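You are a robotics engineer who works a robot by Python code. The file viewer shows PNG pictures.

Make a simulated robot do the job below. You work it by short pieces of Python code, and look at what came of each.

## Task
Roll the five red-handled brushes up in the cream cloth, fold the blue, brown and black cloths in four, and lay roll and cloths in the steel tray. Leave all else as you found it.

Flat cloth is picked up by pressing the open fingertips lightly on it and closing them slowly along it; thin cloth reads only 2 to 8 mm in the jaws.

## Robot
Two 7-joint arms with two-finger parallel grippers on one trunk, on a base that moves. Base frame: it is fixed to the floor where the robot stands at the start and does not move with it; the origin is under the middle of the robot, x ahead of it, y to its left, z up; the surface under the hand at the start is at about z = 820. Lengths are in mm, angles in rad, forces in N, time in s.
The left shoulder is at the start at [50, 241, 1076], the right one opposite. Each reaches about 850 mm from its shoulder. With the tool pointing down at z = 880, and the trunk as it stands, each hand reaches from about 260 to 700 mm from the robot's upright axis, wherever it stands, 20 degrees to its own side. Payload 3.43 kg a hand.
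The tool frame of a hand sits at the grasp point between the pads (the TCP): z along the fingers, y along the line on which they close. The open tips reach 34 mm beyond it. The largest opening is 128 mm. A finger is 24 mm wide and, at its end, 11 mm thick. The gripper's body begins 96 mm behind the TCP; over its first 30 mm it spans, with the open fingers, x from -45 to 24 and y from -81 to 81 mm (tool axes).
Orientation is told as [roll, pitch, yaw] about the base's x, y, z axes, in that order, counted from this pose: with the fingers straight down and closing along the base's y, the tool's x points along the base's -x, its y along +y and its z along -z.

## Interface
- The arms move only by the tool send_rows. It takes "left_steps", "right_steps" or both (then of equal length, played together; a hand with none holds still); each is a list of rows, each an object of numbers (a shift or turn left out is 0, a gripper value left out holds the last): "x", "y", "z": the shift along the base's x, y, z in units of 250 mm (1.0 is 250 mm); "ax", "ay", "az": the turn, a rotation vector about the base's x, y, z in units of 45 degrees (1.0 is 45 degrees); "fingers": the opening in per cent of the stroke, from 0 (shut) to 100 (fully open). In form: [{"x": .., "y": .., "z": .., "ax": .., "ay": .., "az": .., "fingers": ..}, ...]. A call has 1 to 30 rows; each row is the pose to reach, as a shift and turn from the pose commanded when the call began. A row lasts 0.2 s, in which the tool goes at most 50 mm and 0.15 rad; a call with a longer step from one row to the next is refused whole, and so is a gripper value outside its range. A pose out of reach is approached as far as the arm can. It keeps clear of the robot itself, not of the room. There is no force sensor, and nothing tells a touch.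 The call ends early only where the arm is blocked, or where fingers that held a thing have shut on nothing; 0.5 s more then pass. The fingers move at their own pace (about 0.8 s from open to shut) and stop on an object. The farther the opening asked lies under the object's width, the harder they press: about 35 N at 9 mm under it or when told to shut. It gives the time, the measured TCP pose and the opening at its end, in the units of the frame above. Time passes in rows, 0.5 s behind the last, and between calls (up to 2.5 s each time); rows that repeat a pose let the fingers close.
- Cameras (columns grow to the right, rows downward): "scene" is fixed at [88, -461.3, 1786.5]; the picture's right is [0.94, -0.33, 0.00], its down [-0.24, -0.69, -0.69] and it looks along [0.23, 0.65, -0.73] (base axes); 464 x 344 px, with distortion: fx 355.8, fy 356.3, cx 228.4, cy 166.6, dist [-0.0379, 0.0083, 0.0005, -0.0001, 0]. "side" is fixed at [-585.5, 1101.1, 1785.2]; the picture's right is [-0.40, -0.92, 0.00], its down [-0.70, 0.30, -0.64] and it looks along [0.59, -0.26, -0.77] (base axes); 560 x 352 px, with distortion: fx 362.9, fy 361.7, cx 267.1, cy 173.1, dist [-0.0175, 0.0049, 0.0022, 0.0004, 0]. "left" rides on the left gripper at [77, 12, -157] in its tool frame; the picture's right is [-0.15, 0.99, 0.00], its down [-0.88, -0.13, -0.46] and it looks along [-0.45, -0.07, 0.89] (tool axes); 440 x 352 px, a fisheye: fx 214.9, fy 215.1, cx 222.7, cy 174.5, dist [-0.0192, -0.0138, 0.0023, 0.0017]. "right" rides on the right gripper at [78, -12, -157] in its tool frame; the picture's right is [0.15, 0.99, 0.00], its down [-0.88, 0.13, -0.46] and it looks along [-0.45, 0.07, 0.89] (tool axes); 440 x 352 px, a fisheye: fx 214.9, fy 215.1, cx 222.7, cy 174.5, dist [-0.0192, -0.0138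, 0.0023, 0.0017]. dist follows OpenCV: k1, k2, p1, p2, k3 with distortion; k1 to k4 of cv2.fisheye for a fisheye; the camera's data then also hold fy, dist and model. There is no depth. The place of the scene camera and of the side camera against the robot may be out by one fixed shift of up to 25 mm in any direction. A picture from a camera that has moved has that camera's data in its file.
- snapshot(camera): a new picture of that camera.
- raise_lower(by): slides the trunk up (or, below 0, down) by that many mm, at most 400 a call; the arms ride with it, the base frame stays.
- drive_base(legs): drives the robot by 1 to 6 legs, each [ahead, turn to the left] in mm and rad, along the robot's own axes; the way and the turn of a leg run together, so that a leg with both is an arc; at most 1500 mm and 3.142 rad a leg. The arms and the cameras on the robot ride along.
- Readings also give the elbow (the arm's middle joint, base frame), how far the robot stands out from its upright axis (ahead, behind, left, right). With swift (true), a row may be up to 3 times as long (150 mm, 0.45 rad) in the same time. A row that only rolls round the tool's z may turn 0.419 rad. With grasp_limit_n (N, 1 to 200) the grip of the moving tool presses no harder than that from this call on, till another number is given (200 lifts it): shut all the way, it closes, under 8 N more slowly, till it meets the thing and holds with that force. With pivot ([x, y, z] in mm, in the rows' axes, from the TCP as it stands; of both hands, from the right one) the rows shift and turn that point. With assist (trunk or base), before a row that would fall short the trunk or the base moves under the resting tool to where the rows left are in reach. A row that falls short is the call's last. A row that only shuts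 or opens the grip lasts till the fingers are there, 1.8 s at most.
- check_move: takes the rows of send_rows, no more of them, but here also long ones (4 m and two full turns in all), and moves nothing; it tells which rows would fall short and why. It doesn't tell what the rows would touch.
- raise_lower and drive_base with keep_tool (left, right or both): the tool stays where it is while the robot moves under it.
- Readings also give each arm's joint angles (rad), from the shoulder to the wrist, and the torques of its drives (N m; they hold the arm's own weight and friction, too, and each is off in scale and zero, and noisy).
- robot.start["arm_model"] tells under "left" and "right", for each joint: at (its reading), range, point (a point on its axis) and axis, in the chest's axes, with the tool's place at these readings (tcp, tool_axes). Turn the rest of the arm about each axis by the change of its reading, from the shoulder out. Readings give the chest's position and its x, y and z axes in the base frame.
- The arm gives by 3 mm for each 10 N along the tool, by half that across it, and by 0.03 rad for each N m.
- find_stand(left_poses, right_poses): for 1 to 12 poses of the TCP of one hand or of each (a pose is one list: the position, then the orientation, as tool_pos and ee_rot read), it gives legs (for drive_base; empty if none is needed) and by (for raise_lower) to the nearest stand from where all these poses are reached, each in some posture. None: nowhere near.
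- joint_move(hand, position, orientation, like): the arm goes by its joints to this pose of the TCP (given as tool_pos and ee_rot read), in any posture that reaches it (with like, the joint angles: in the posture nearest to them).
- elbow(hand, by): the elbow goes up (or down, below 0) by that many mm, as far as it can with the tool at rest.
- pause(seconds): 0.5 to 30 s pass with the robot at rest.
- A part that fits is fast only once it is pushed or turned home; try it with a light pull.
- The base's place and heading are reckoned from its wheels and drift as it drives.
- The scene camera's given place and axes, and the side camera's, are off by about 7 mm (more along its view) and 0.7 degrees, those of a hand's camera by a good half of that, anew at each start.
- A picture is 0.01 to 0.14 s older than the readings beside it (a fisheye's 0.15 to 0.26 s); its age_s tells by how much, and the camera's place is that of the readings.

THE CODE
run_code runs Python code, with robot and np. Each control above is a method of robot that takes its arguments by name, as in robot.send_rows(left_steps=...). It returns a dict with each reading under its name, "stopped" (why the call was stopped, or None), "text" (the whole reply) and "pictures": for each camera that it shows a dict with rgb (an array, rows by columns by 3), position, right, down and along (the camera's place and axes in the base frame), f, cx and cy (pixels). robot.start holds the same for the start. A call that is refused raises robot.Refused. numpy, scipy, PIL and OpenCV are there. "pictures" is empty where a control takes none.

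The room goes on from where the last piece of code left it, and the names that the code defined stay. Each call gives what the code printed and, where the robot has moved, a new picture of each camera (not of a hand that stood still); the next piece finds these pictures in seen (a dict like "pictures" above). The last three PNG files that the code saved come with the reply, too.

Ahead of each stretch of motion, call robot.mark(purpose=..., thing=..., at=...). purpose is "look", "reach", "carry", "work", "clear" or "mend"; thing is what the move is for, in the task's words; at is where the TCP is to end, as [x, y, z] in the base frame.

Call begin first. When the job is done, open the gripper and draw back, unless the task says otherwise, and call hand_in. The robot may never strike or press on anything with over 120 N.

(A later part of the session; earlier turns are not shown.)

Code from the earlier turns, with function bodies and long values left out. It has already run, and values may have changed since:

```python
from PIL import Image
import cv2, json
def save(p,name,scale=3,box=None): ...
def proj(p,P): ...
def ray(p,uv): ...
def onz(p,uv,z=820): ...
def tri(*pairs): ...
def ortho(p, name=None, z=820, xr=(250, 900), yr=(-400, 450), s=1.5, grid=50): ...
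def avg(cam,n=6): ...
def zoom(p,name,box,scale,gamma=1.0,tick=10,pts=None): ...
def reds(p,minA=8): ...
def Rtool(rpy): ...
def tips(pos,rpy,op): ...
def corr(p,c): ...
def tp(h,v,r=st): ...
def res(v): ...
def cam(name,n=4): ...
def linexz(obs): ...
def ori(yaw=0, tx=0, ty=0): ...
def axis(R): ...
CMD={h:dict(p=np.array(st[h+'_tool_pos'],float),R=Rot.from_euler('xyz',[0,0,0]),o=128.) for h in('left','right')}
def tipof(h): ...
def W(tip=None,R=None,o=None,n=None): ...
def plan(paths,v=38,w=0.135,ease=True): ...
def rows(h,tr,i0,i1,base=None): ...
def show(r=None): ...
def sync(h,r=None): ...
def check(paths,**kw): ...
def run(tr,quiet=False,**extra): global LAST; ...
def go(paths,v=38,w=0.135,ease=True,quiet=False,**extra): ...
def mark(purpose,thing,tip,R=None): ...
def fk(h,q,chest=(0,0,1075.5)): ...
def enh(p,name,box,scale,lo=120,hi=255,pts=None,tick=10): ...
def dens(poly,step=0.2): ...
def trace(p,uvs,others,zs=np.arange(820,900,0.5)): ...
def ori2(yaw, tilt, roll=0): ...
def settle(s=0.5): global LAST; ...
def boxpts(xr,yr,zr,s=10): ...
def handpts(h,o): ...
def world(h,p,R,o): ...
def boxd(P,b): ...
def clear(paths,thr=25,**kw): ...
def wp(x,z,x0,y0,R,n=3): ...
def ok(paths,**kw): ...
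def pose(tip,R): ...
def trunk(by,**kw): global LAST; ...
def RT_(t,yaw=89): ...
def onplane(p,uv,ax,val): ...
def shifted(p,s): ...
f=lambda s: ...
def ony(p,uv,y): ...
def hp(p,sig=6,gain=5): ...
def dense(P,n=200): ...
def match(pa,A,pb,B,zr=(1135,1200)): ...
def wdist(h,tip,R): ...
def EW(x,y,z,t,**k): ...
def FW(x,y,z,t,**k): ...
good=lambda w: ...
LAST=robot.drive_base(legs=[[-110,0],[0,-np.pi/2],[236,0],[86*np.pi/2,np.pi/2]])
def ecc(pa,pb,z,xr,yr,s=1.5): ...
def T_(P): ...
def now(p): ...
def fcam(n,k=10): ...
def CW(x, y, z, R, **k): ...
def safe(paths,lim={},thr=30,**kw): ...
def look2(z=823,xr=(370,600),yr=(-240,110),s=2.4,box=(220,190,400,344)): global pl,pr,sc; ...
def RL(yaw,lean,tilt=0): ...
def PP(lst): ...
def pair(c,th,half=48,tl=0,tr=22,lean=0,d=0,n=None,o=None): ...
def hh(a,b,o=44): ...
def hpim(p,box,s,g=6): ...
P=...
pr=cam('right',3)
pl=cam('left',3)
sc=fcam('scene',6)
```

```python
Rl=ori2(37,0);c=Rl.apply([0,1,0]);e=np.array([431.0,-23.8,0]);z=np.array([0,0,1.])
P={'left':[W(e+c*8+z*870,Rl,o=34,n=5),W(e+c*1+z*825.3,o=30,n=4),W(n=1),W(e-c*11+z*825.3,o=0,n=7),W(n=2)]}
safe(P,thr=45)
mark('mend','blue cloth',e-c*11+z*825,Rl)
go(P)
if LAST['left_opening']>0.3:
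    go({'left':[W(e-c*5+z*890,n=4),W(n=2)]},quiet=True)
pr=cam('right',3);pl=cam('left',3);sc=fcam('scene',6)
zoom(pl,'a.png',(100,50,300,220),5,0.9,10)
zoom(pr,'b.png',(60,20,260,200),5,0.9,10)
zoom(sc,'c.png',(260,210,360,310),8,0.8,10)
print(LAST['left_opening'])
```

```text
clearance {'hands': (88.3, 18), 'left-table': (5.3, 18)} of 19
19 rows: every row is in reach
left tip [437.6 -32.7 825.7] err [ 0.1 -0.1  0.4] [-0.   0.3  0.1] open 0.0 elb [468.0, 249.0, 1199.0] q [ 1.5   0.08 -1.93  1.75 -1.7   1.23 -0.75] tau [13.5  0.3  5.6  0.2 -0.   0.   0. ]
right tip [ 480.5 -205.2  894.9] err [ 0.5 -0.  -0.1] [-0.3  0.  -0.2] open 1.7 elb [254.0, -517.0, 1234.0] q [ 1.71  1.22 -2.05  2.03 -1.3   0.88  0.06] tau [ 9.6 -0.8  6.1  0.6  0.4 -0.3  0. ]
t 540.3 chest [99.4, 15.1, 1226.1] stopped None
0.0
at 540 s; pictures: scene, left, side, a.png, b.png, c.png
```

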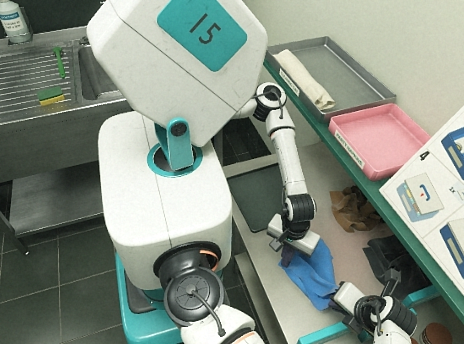

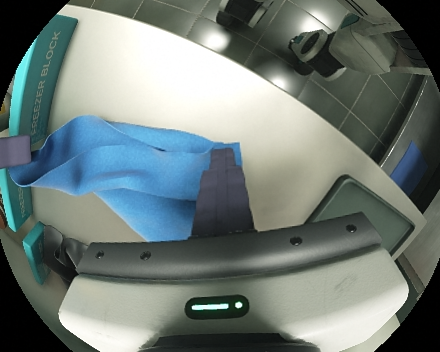

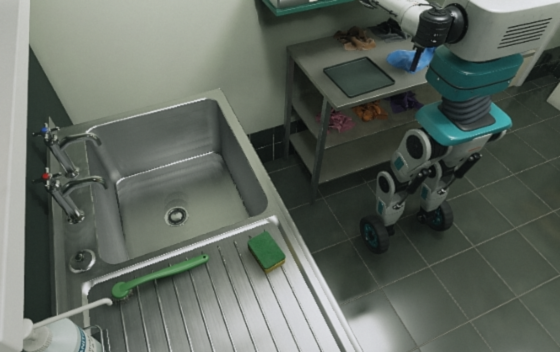

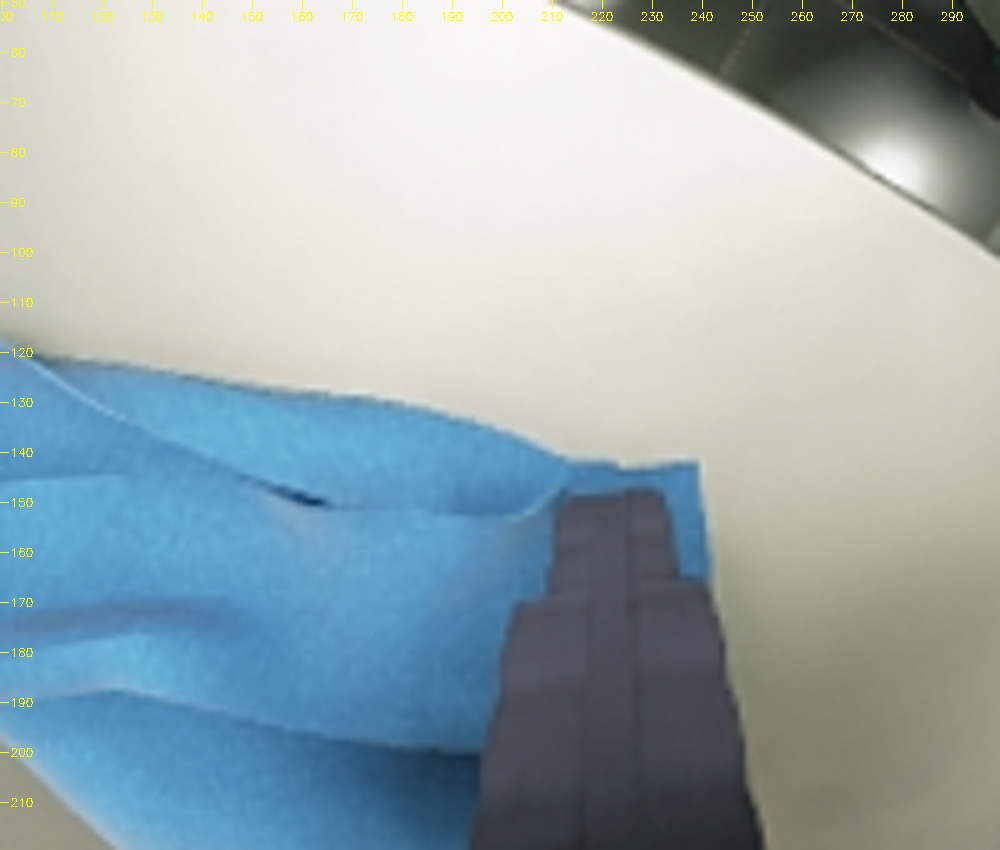

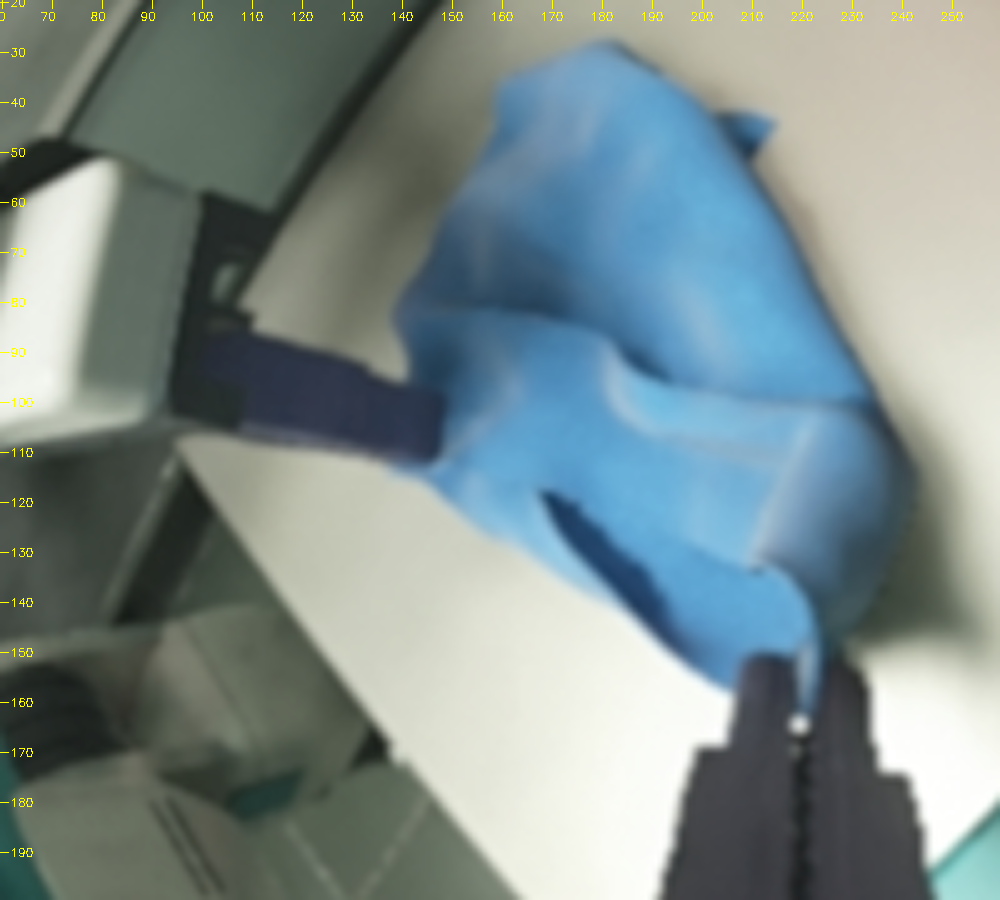

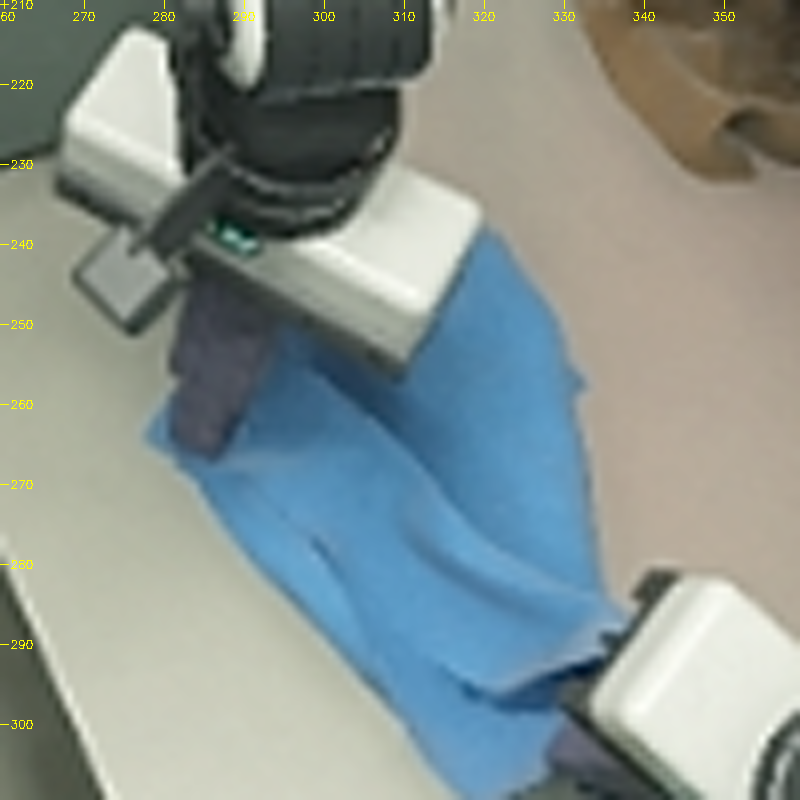

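```python
c0=onz(pl,(239,142),822);c1=onz(pl,(241.5,165),822);print(c0,c1)
t=(c1-c0)/np.linalg.norm(c1-c0);print(np.degrees(np.arctan2(t[1],t[0])))
Rl=ori2(37,0);c=Rl.apply([0,1,0]);t=Rl.apply([1,0,0]);e=c0+t*18;e[2]=0
Rro=ori2(37,0,-3);print(Rro.apply([0,1,0]))
P={'left':[W(e-c*10+z*842,o=14,n=2),W(e-c*10+z*845,Rro,o=36,n=3),W(e-c*10+z*821.4,n=4),W(n=1),W(e+c*4+z*820.8,Rl,o=0,n=8),W(n=2)]}
safe(P,thr=45,lim={'table':-1.5})
mark('mend','blue cloth',e+c*4+z*821,Rl)
go(P)
if LAST['left_opening']>0.3:
    go({'left':[W(e+c*10+z*890,n=4),W(n=2)]},quiet=True)
pr=cam('right',3);pl=cam('left',3);sc=fcam('scene',6)
zoom(pl,'a.png',(100,50,300,220),5,0.9,10)
zoom(pr,'b.png',(60,20,260,200),5,0.9,10)
zoom(sc,'c.png',(260,210,360,310),8,0.8,10)
print(LAST['left_opening'])
```

```text
[415.89955724 -26.99852045 822.        ] [435.54318212 -12.62141273 822.        ]
36.200280448107755
[-0.60099026  0.79754101 -0.05233596]
clearance {'hands': (88.9, 0), 'left-table': (-0.1, 9)} of 20
20 rows: every row is in reach
left tip [428.8 -15.1 824.6] err [ 0.7 -1.6  3.8] [-0.8 -0.3  0.2] open 6.2 elb [468.0, 268.0, 1199.0] q [ 1.51  0.14 -1.94  1.84 -1.75  1.21 -0.71] tau [10.2  0.2  2.8  0.5  0.4  0.4  0.1]
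right tip [ 480.  -205.1  895.1] err [-0.   0.1  0.1] [-0.3  0.  -0.2] open 1.7 elb [254.0, -517.0, 1234.0] q [ 1.71  1.22 -2.05  2.03 -1.3   0.88  0.06] tau [ 9.8 -0.6  6.2  0.5  0.4 -0.3  0. ]
t 544.4 chest [99.2, 15.0, 1226.1] stopped None
3.0
at 546 s; pictures: scene, left, side, a.png, b.png, c.png
```

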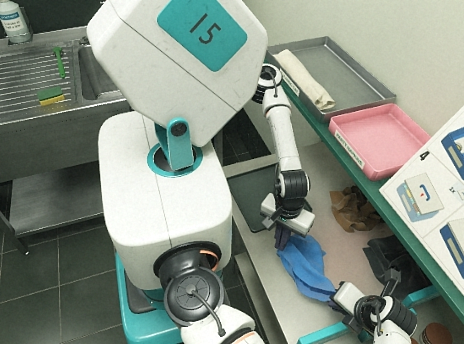

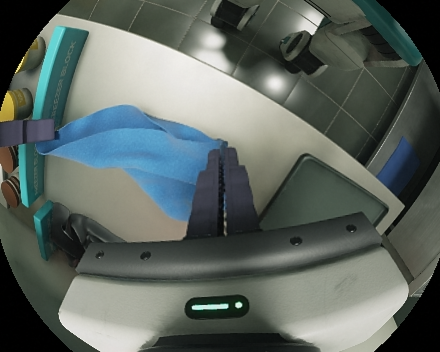

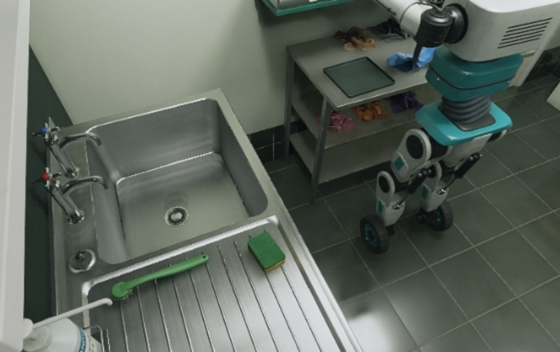

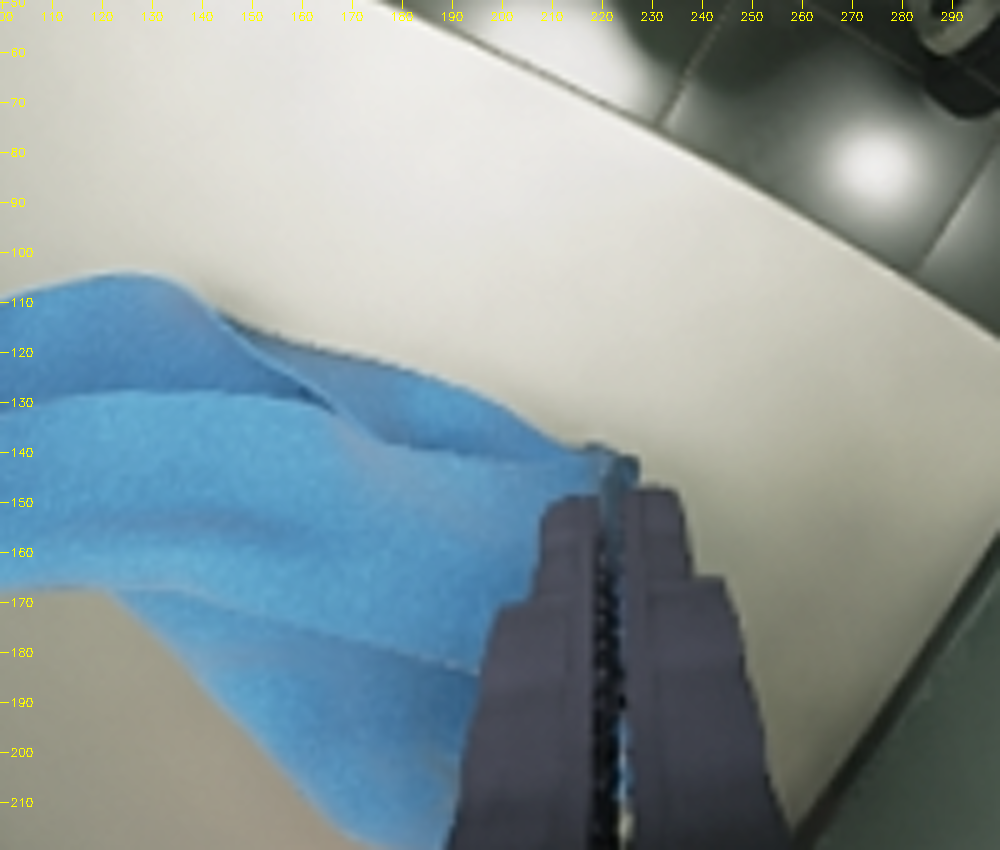

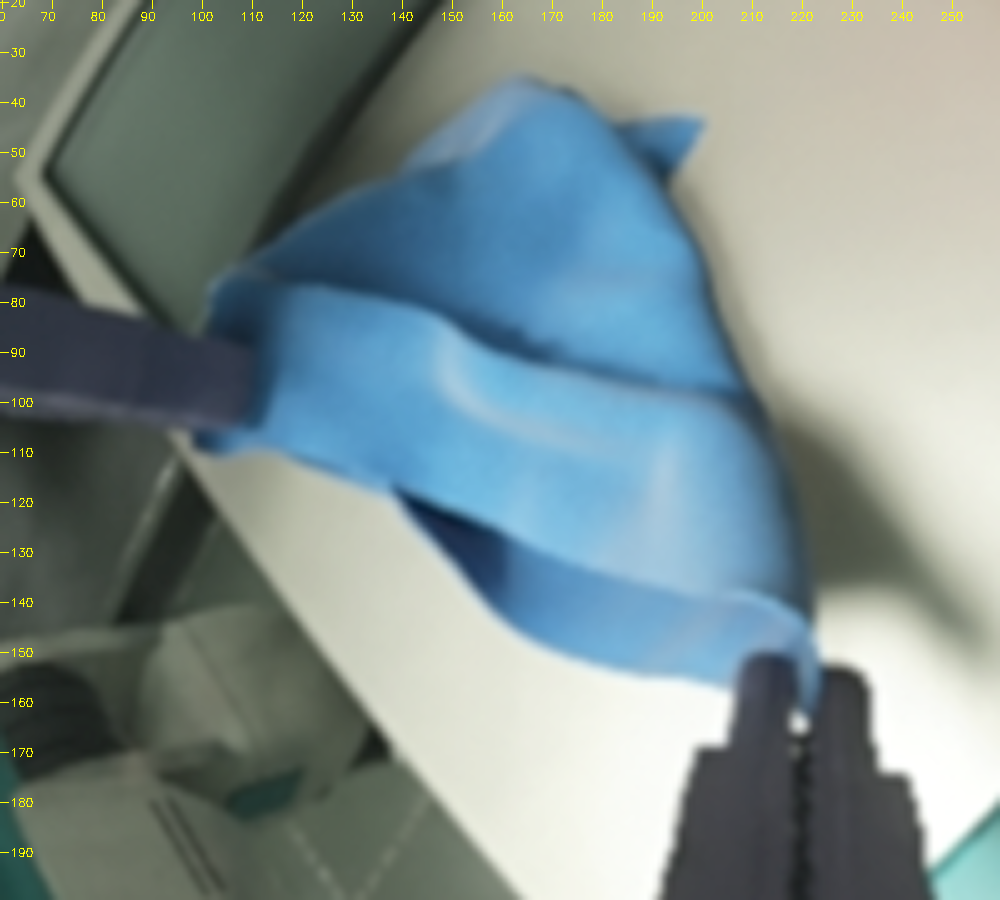

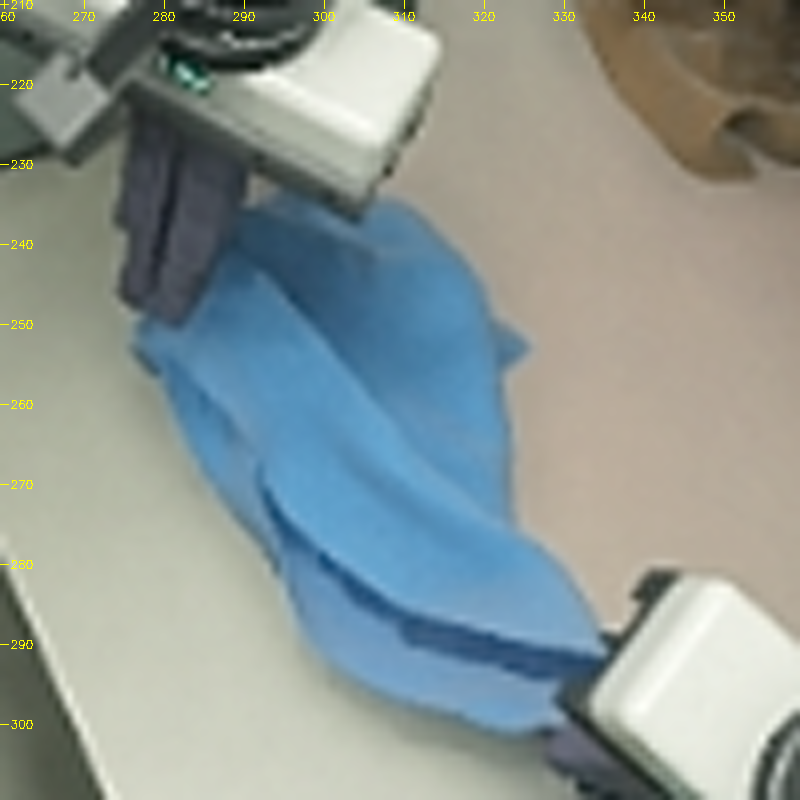

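```python
P={'left':[W((432,10,1000),ori2(22,-3),n=4),W((440,25,1118),ori2(5,-4),n=5),W(n=3)],
   'right':[W((468,-192,1000),ori(-130,18,-3),n=4),W((450,-185,1118),ori(-100,14,-3),n=5),W(n=3)]}
safe(P,thr=45)
mark('mend','blue cloth',(440,25,1118),ori2(5,-4))
go(P,quiet=True);settle(1.0)
pr=cam('right',3);pl=cam('left',3);sc=fcam('scene',6);sd=fcam('side',4)
zoom(pl,'a.png',(40,60,280,220),4.5,0.9,10)
zoom(pr,'b.png',(120,0,320,200),5,0.9,10)
im=np.hstack([zoom(sc,None,(260,160,350,330),5,0.8,10),zoom(sd,None,(380,0,460,85),10,0.8,10)]);Image.fromarray(im).save('c.png')
print(LAST['left_opening'],LAST['right_opening'])
```

```text
clearance {'hands': (73.5, 8), 'right-shelf': (38.3, 0), 'right-blk1': (30.3, 0)} of 12
12 rows: every row is in reach
2.9 1.7
at 550 s; pictures: scene, right, left, side, a.png, b.png, c.png
```

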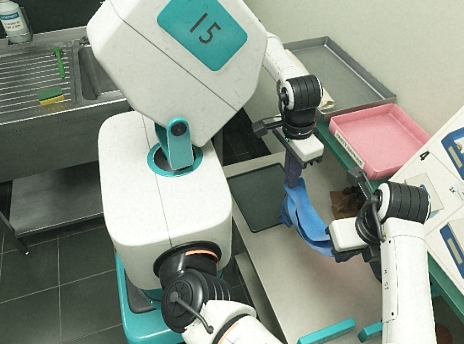

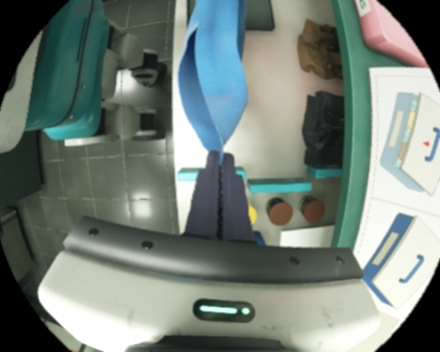

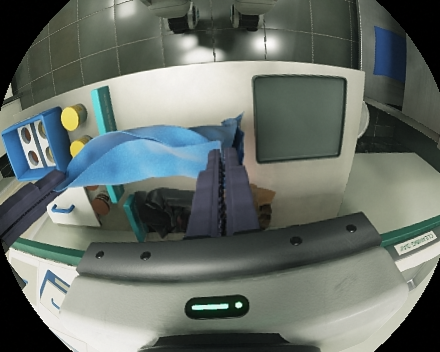

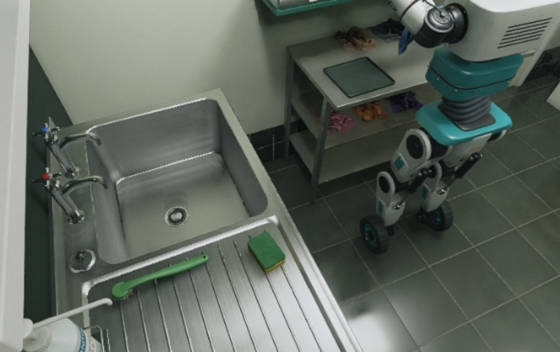

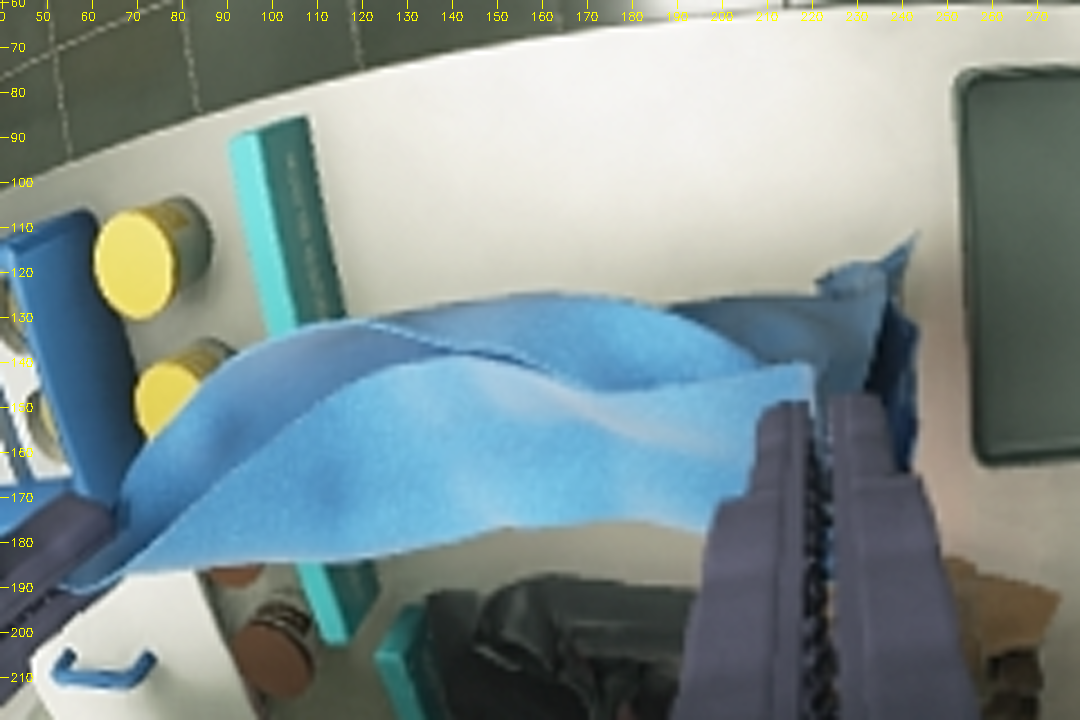

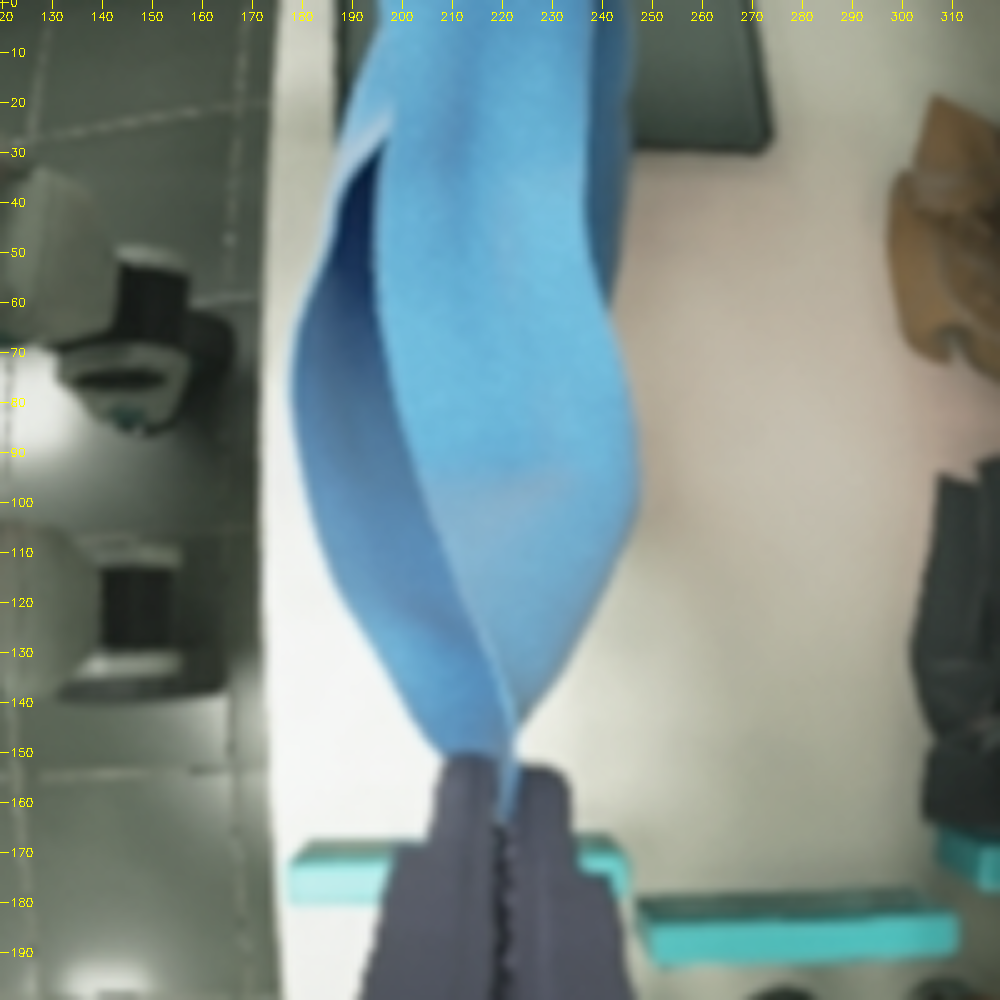

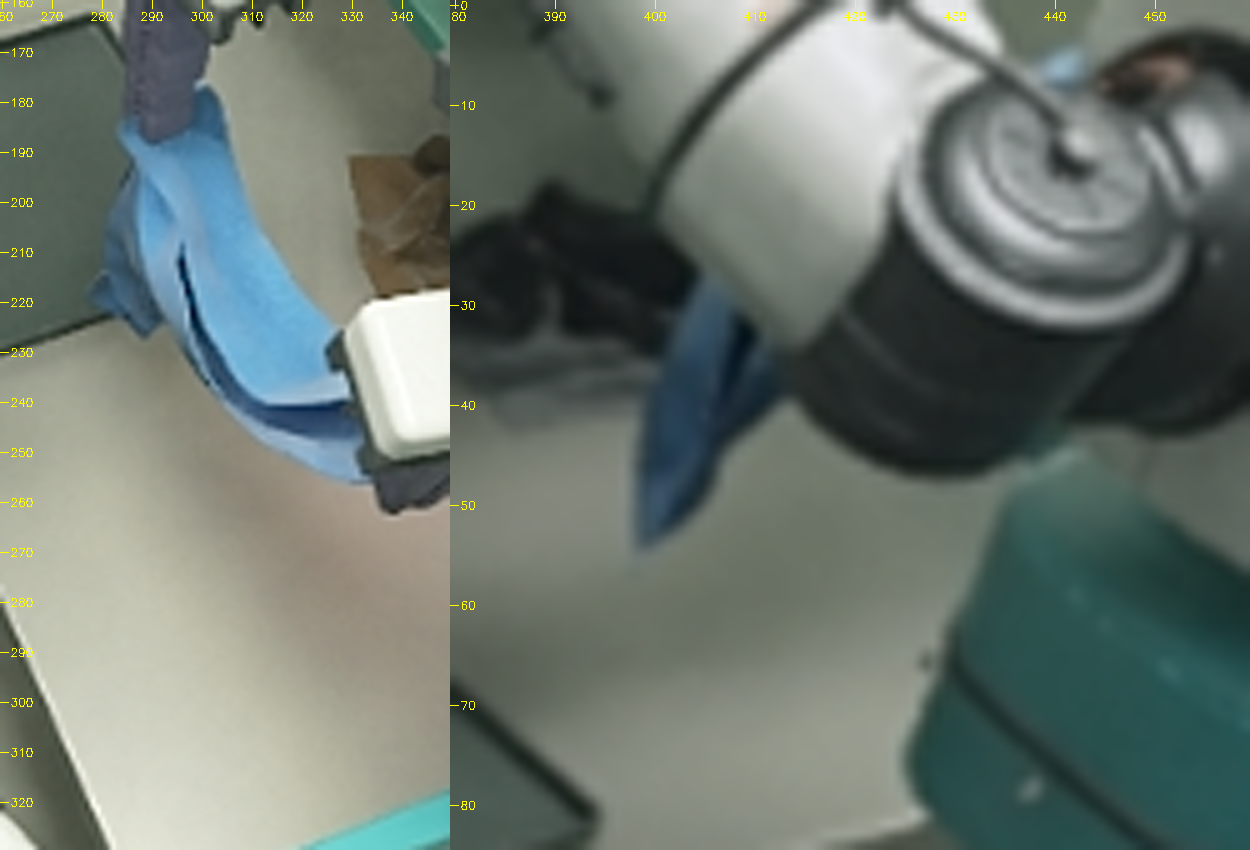

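```python
mark('mend','blue cloth',(440,55,1118),ori2(5,-4))
go({'left':[W((440,42,1118),n=5),W((440,56,1118),n=5),W(n=3)]},grasp_limit_n=4)
def lookhang():
    global pr,pl,sc,sd
    pr=cam('right',2);pl=cam('left',2);sc=fcam('scene',4);sd=fcam('side',4)
    im=np.hstack([zoom(pl,None,(40,70,280,220),4.2,0.9,10),zoom(pr,None,(160,0,280,180),3.5,0.9,10)]);Image.fromarray(im).save('a.png')
    im=np.hstack([zoom(sc,None,(260,160,350,330),5,0.8,10),zoom(sd,None,(380,0,460,85),10,0.8,10)]);Image.fromarray(im).save('c.png')
    print(LAST['left_opening'],LAST['right_opening'])
lookhang()
```

```text
left tip [ 440.3   55.7 1118.3] err [ 0.3 -0.4  0.3] [ 0.2  0.  -0.2] open 4.2 elb [429.0, 351.0, 1344.0] q [ 1.98  0.41 -1.43  1.98 -1.17  1.7  -1.41] tau [12.6  0.1  5.4 -2.7  0.   0.2  0. ]
right tip [ 450.  -184.6 1118.3] err [-0.1  0.3  0.3] [ 0.1 -0.1  0. ] open 1.7 elb [270.0, -494.0, 1320.0] q [ 2.19  1.06 -1.74  2.12 -1.03  1.5  -0.37] tau [ 9.5 -2.8  5.5 -2.8  0.1 -0.1 -0. ]
t 552.4 chest [99.6, 15.0, 1225.0] stopped None
4.2 1.7
at 552 s; pictures: scene, left, side, a.png, c.png
```

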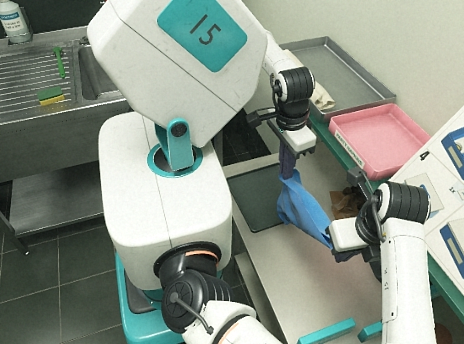

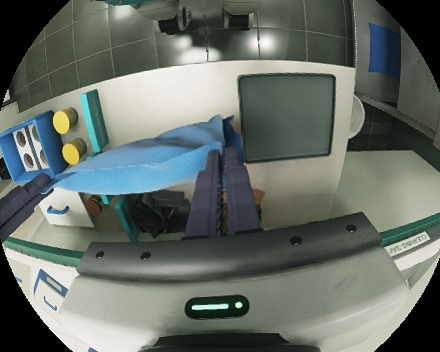

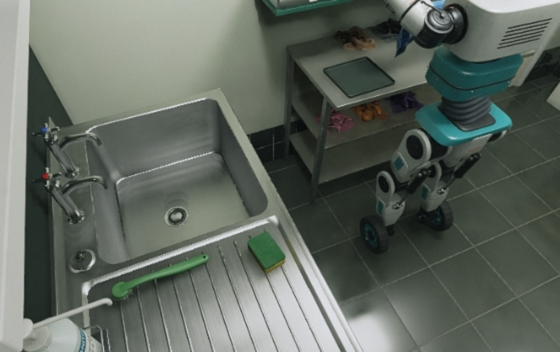

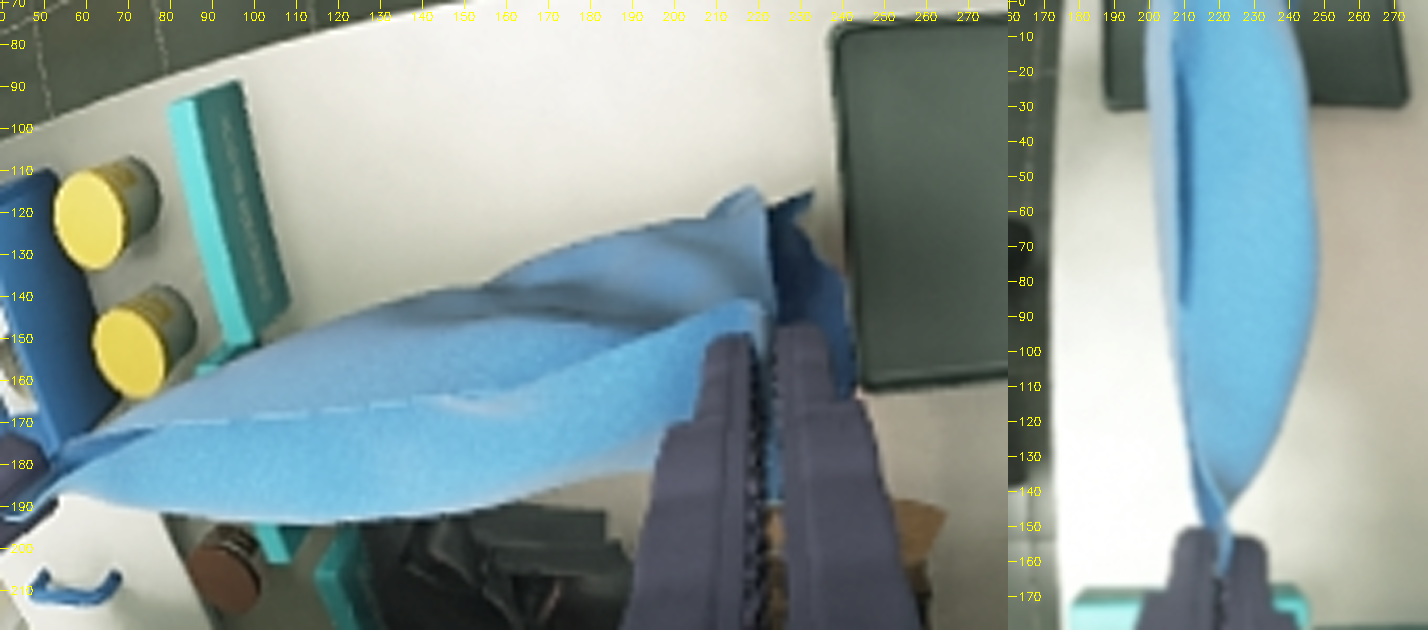

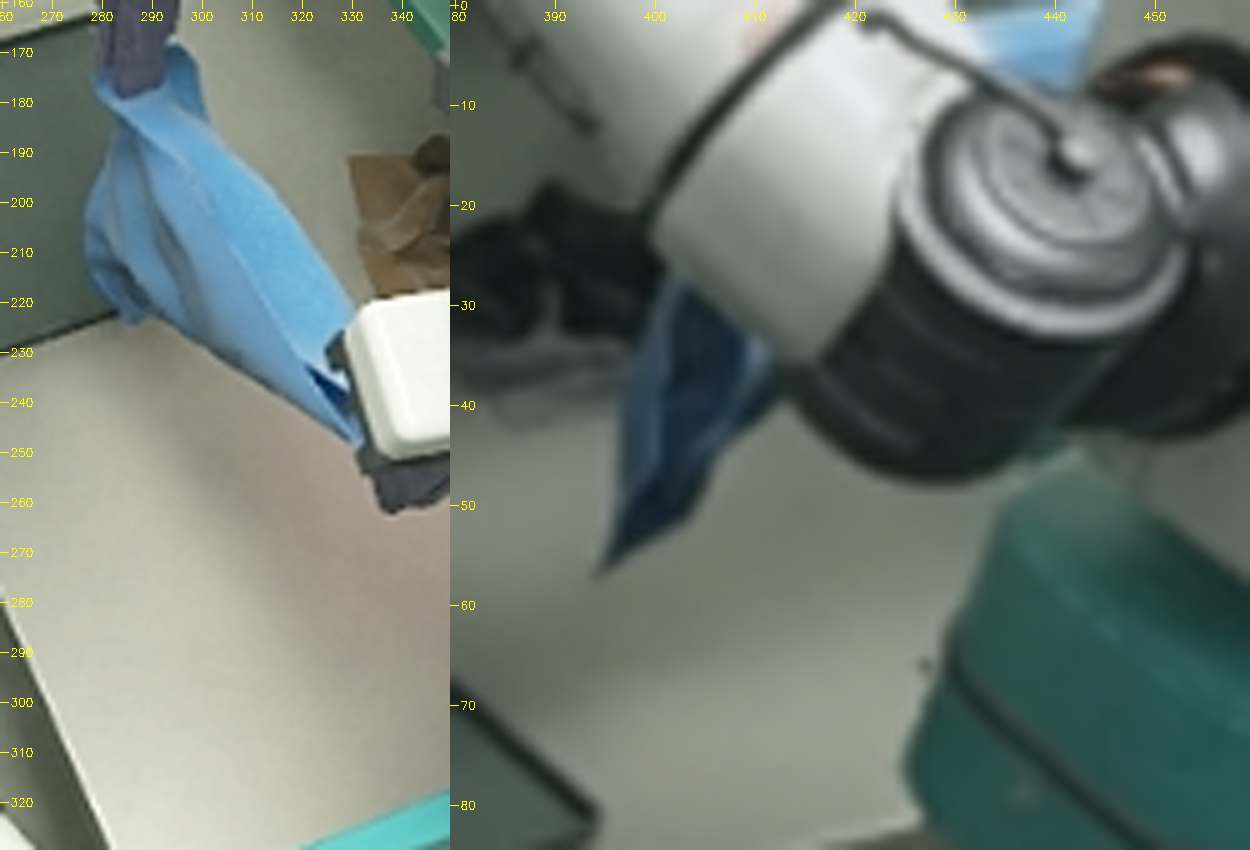

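```python
go({'left':[W((440,66,1118),n=5),W(n=3)]})
lookhang()
```

```text
left tip [ 440.    64.8 1118.4] err [-0.  -1.1  0.4] [-0.1 -0.  -0.3] open 4.4 elb [426.0, 361.0, 1341.0] q [ 1.98  0.45 -1.43  2.   -1.17  1.7  -1.42] tau [12.2  1.   4.8 -2.5  0.1  1.2  0. ]
right tip [ 449.8 -183.4 1118.3] err [-0.2  1.3  0.3] [ 0.4 -0.1  0.2] open 1.7 elb [270.0, -494.0, 1320.0] q [ 2.19  1.06 -1.74  2.12 -1.03  1.5  -0.37] tau [ 9.2 -2.1  5.2 -3.  -0.4  0.6 -0. ]
t 554.1 chest [99.6, 15.1, 1225.0] stopped None
4.4 1.7
at 554 s; pictures: scene, left, side, a.png, c.png
```

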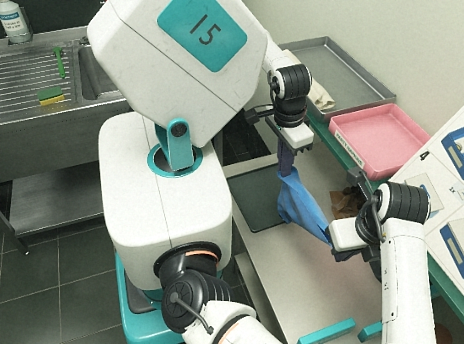

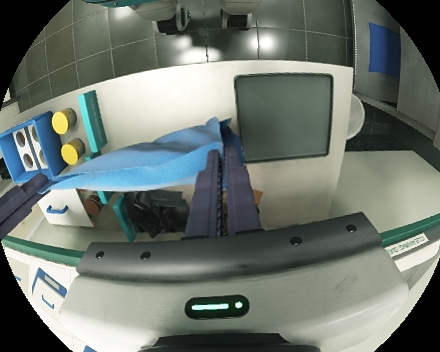

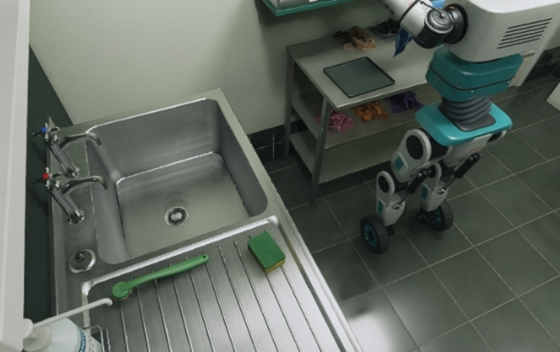

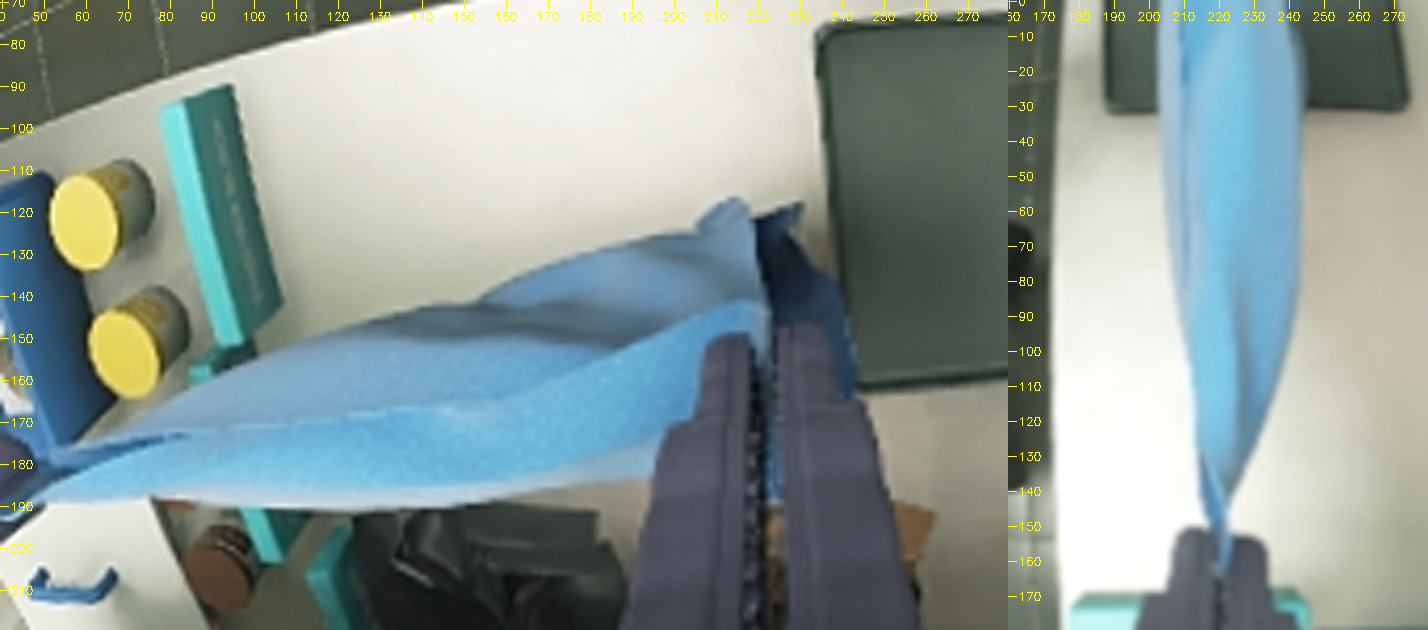

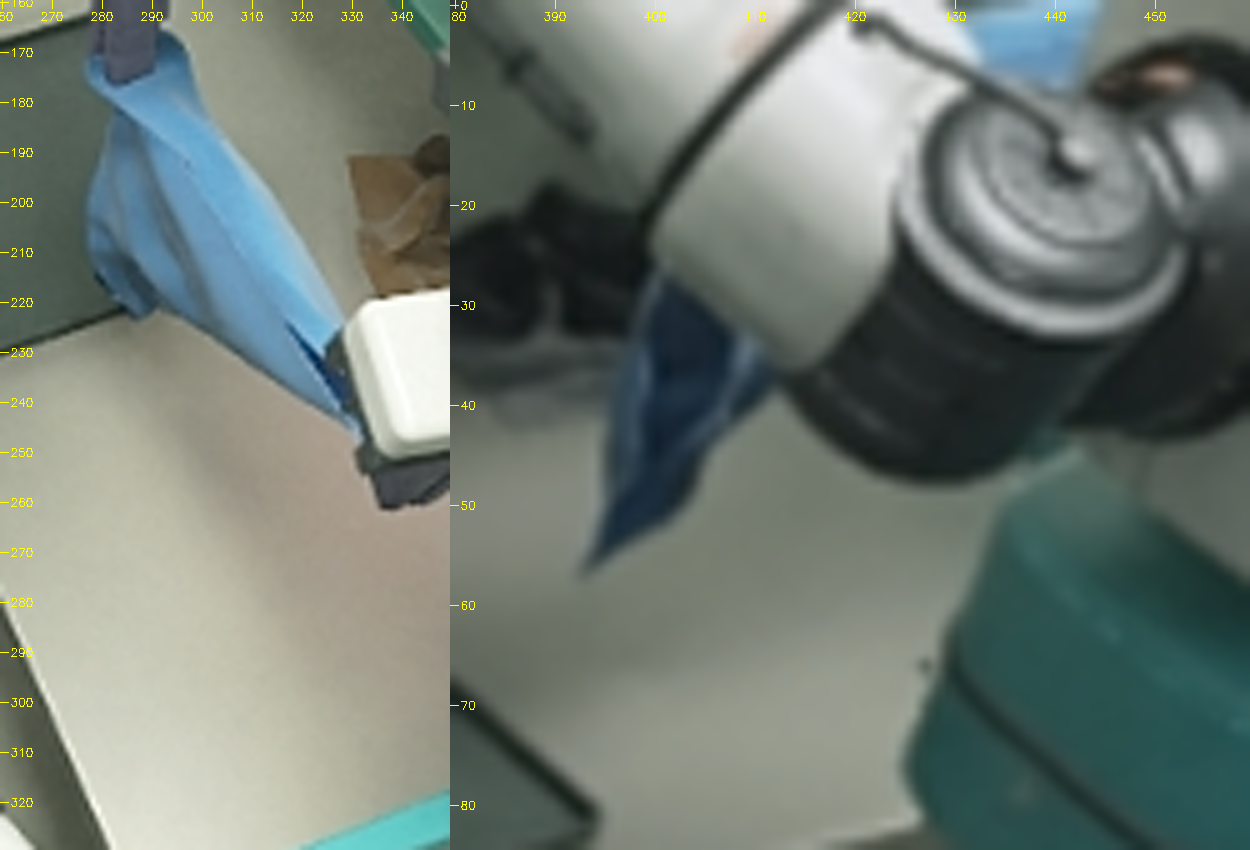

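```python
y=66
for k in range(6):
    y+=3.5
    go({'left':[W((440,y,1118),n=2),W(n=1)]},quiet=True)
    print(y,LAST['left_opening'],LAST['left_joint torques'][5],np.round(np.array(LAST['left_tool_pos'])-CMD['left']['p'],1),LAST['right_opening'],LAST['stopped'])
    if LAST['left_opening']<3.4 or LAST['right_opening']<0.5 or abs(LAST['left_joint torques'][5])>3.2: break
lookhang()
```

```text
69.5 4.4 1.35 [-0.  -1.4  0.5] 1.7 None
73.0 4.6 1.92 [ 0.3 -2.3  0.9] 1.7 None
76.5 4.9 1.63 [-0.2 -1.3  0.9] 1.7 None
80.0 5.2 2.14 [ 0.2 -2.6  1. ] 1.7 None
83.5 5.8 3.04 [-0.1 -3.2  1.4] 1.7 None
87.0 7.0 -0.06 [-0.2  0.8  0.2] 1.7 None
7.0 1.7
at 561 s; pictures: scene, left, side, a.png, c.png
```

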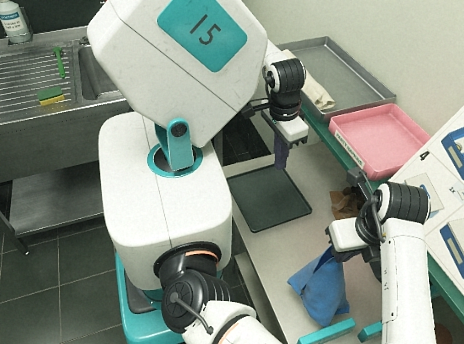

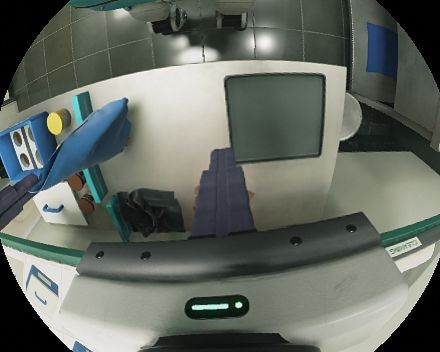

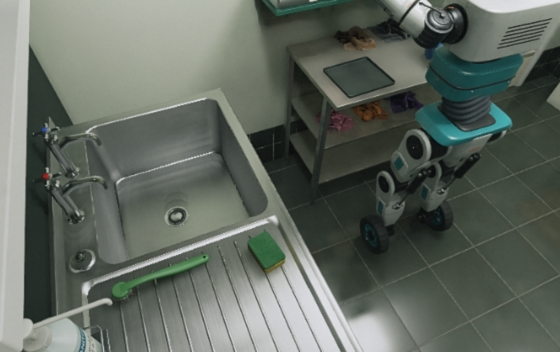

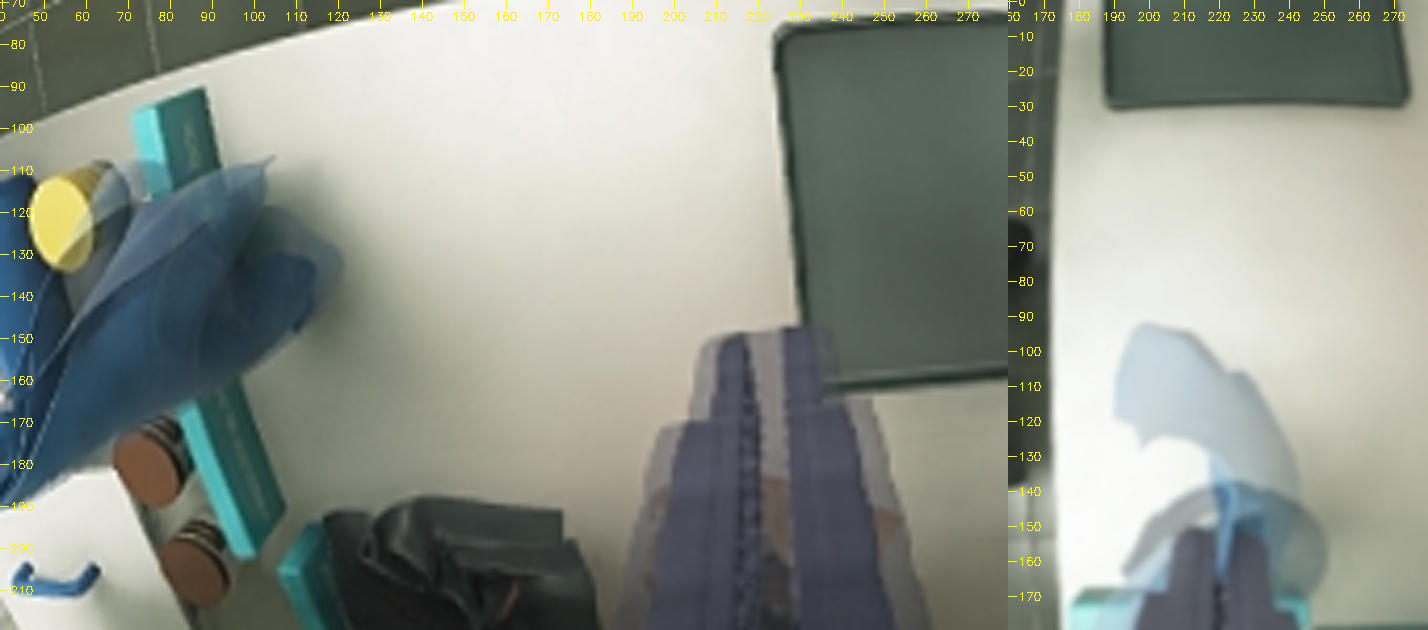

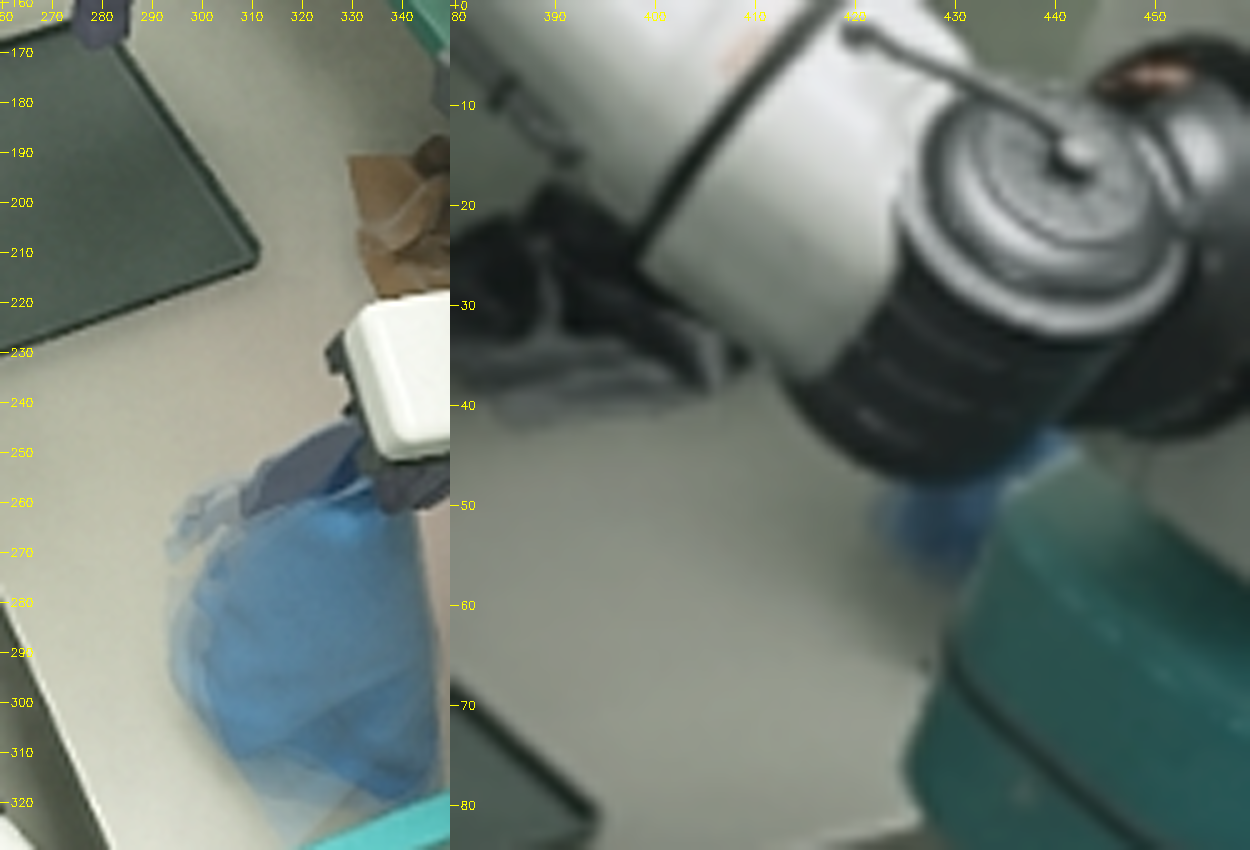

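```python
P={'right':[W((462,-140,1185),ori(-110,8,-3),n=4),W((470,-70,1200),ori(-125,0,-3),n=4),W(n=2)],
   'left':[W((440,150,1060),RL(0,-15),o=40,n=4),W((440,170,1000),RL(0,-25),n=4),W(n=2)]}
safe(P,thr=45)
mark('mend','blue cloth',(470,-70,1200),ori(-125,0,-3))
go(P,quiet=True,grasp_limit_n=200);settle(2.5)
pr=cam('right',2);pl=cam('left',2);sc=fcam('scene',4);sd=fcam('side',4)
zoom(pr,'a.png',(150,40,310,200),6,0.9,10)
zoom(pl,'b.png',(20,70,200,260),5,0.9,10)
im=np.hstack([zoom(sc,None,(260,170,350,290),7,0.8,10),zoom(sd,None,(380,0,460,120),7,0.8,10)]);Image.fromarray(im).save('c.png')
print(LAST['right_opening'])
```

```text
clearance {'hands': (150.1, 0)} of 10
10 rows: every row is in reach
1.7
at 569 s; pictures: scene, right, left, side, a.png, b.png, c.png
```

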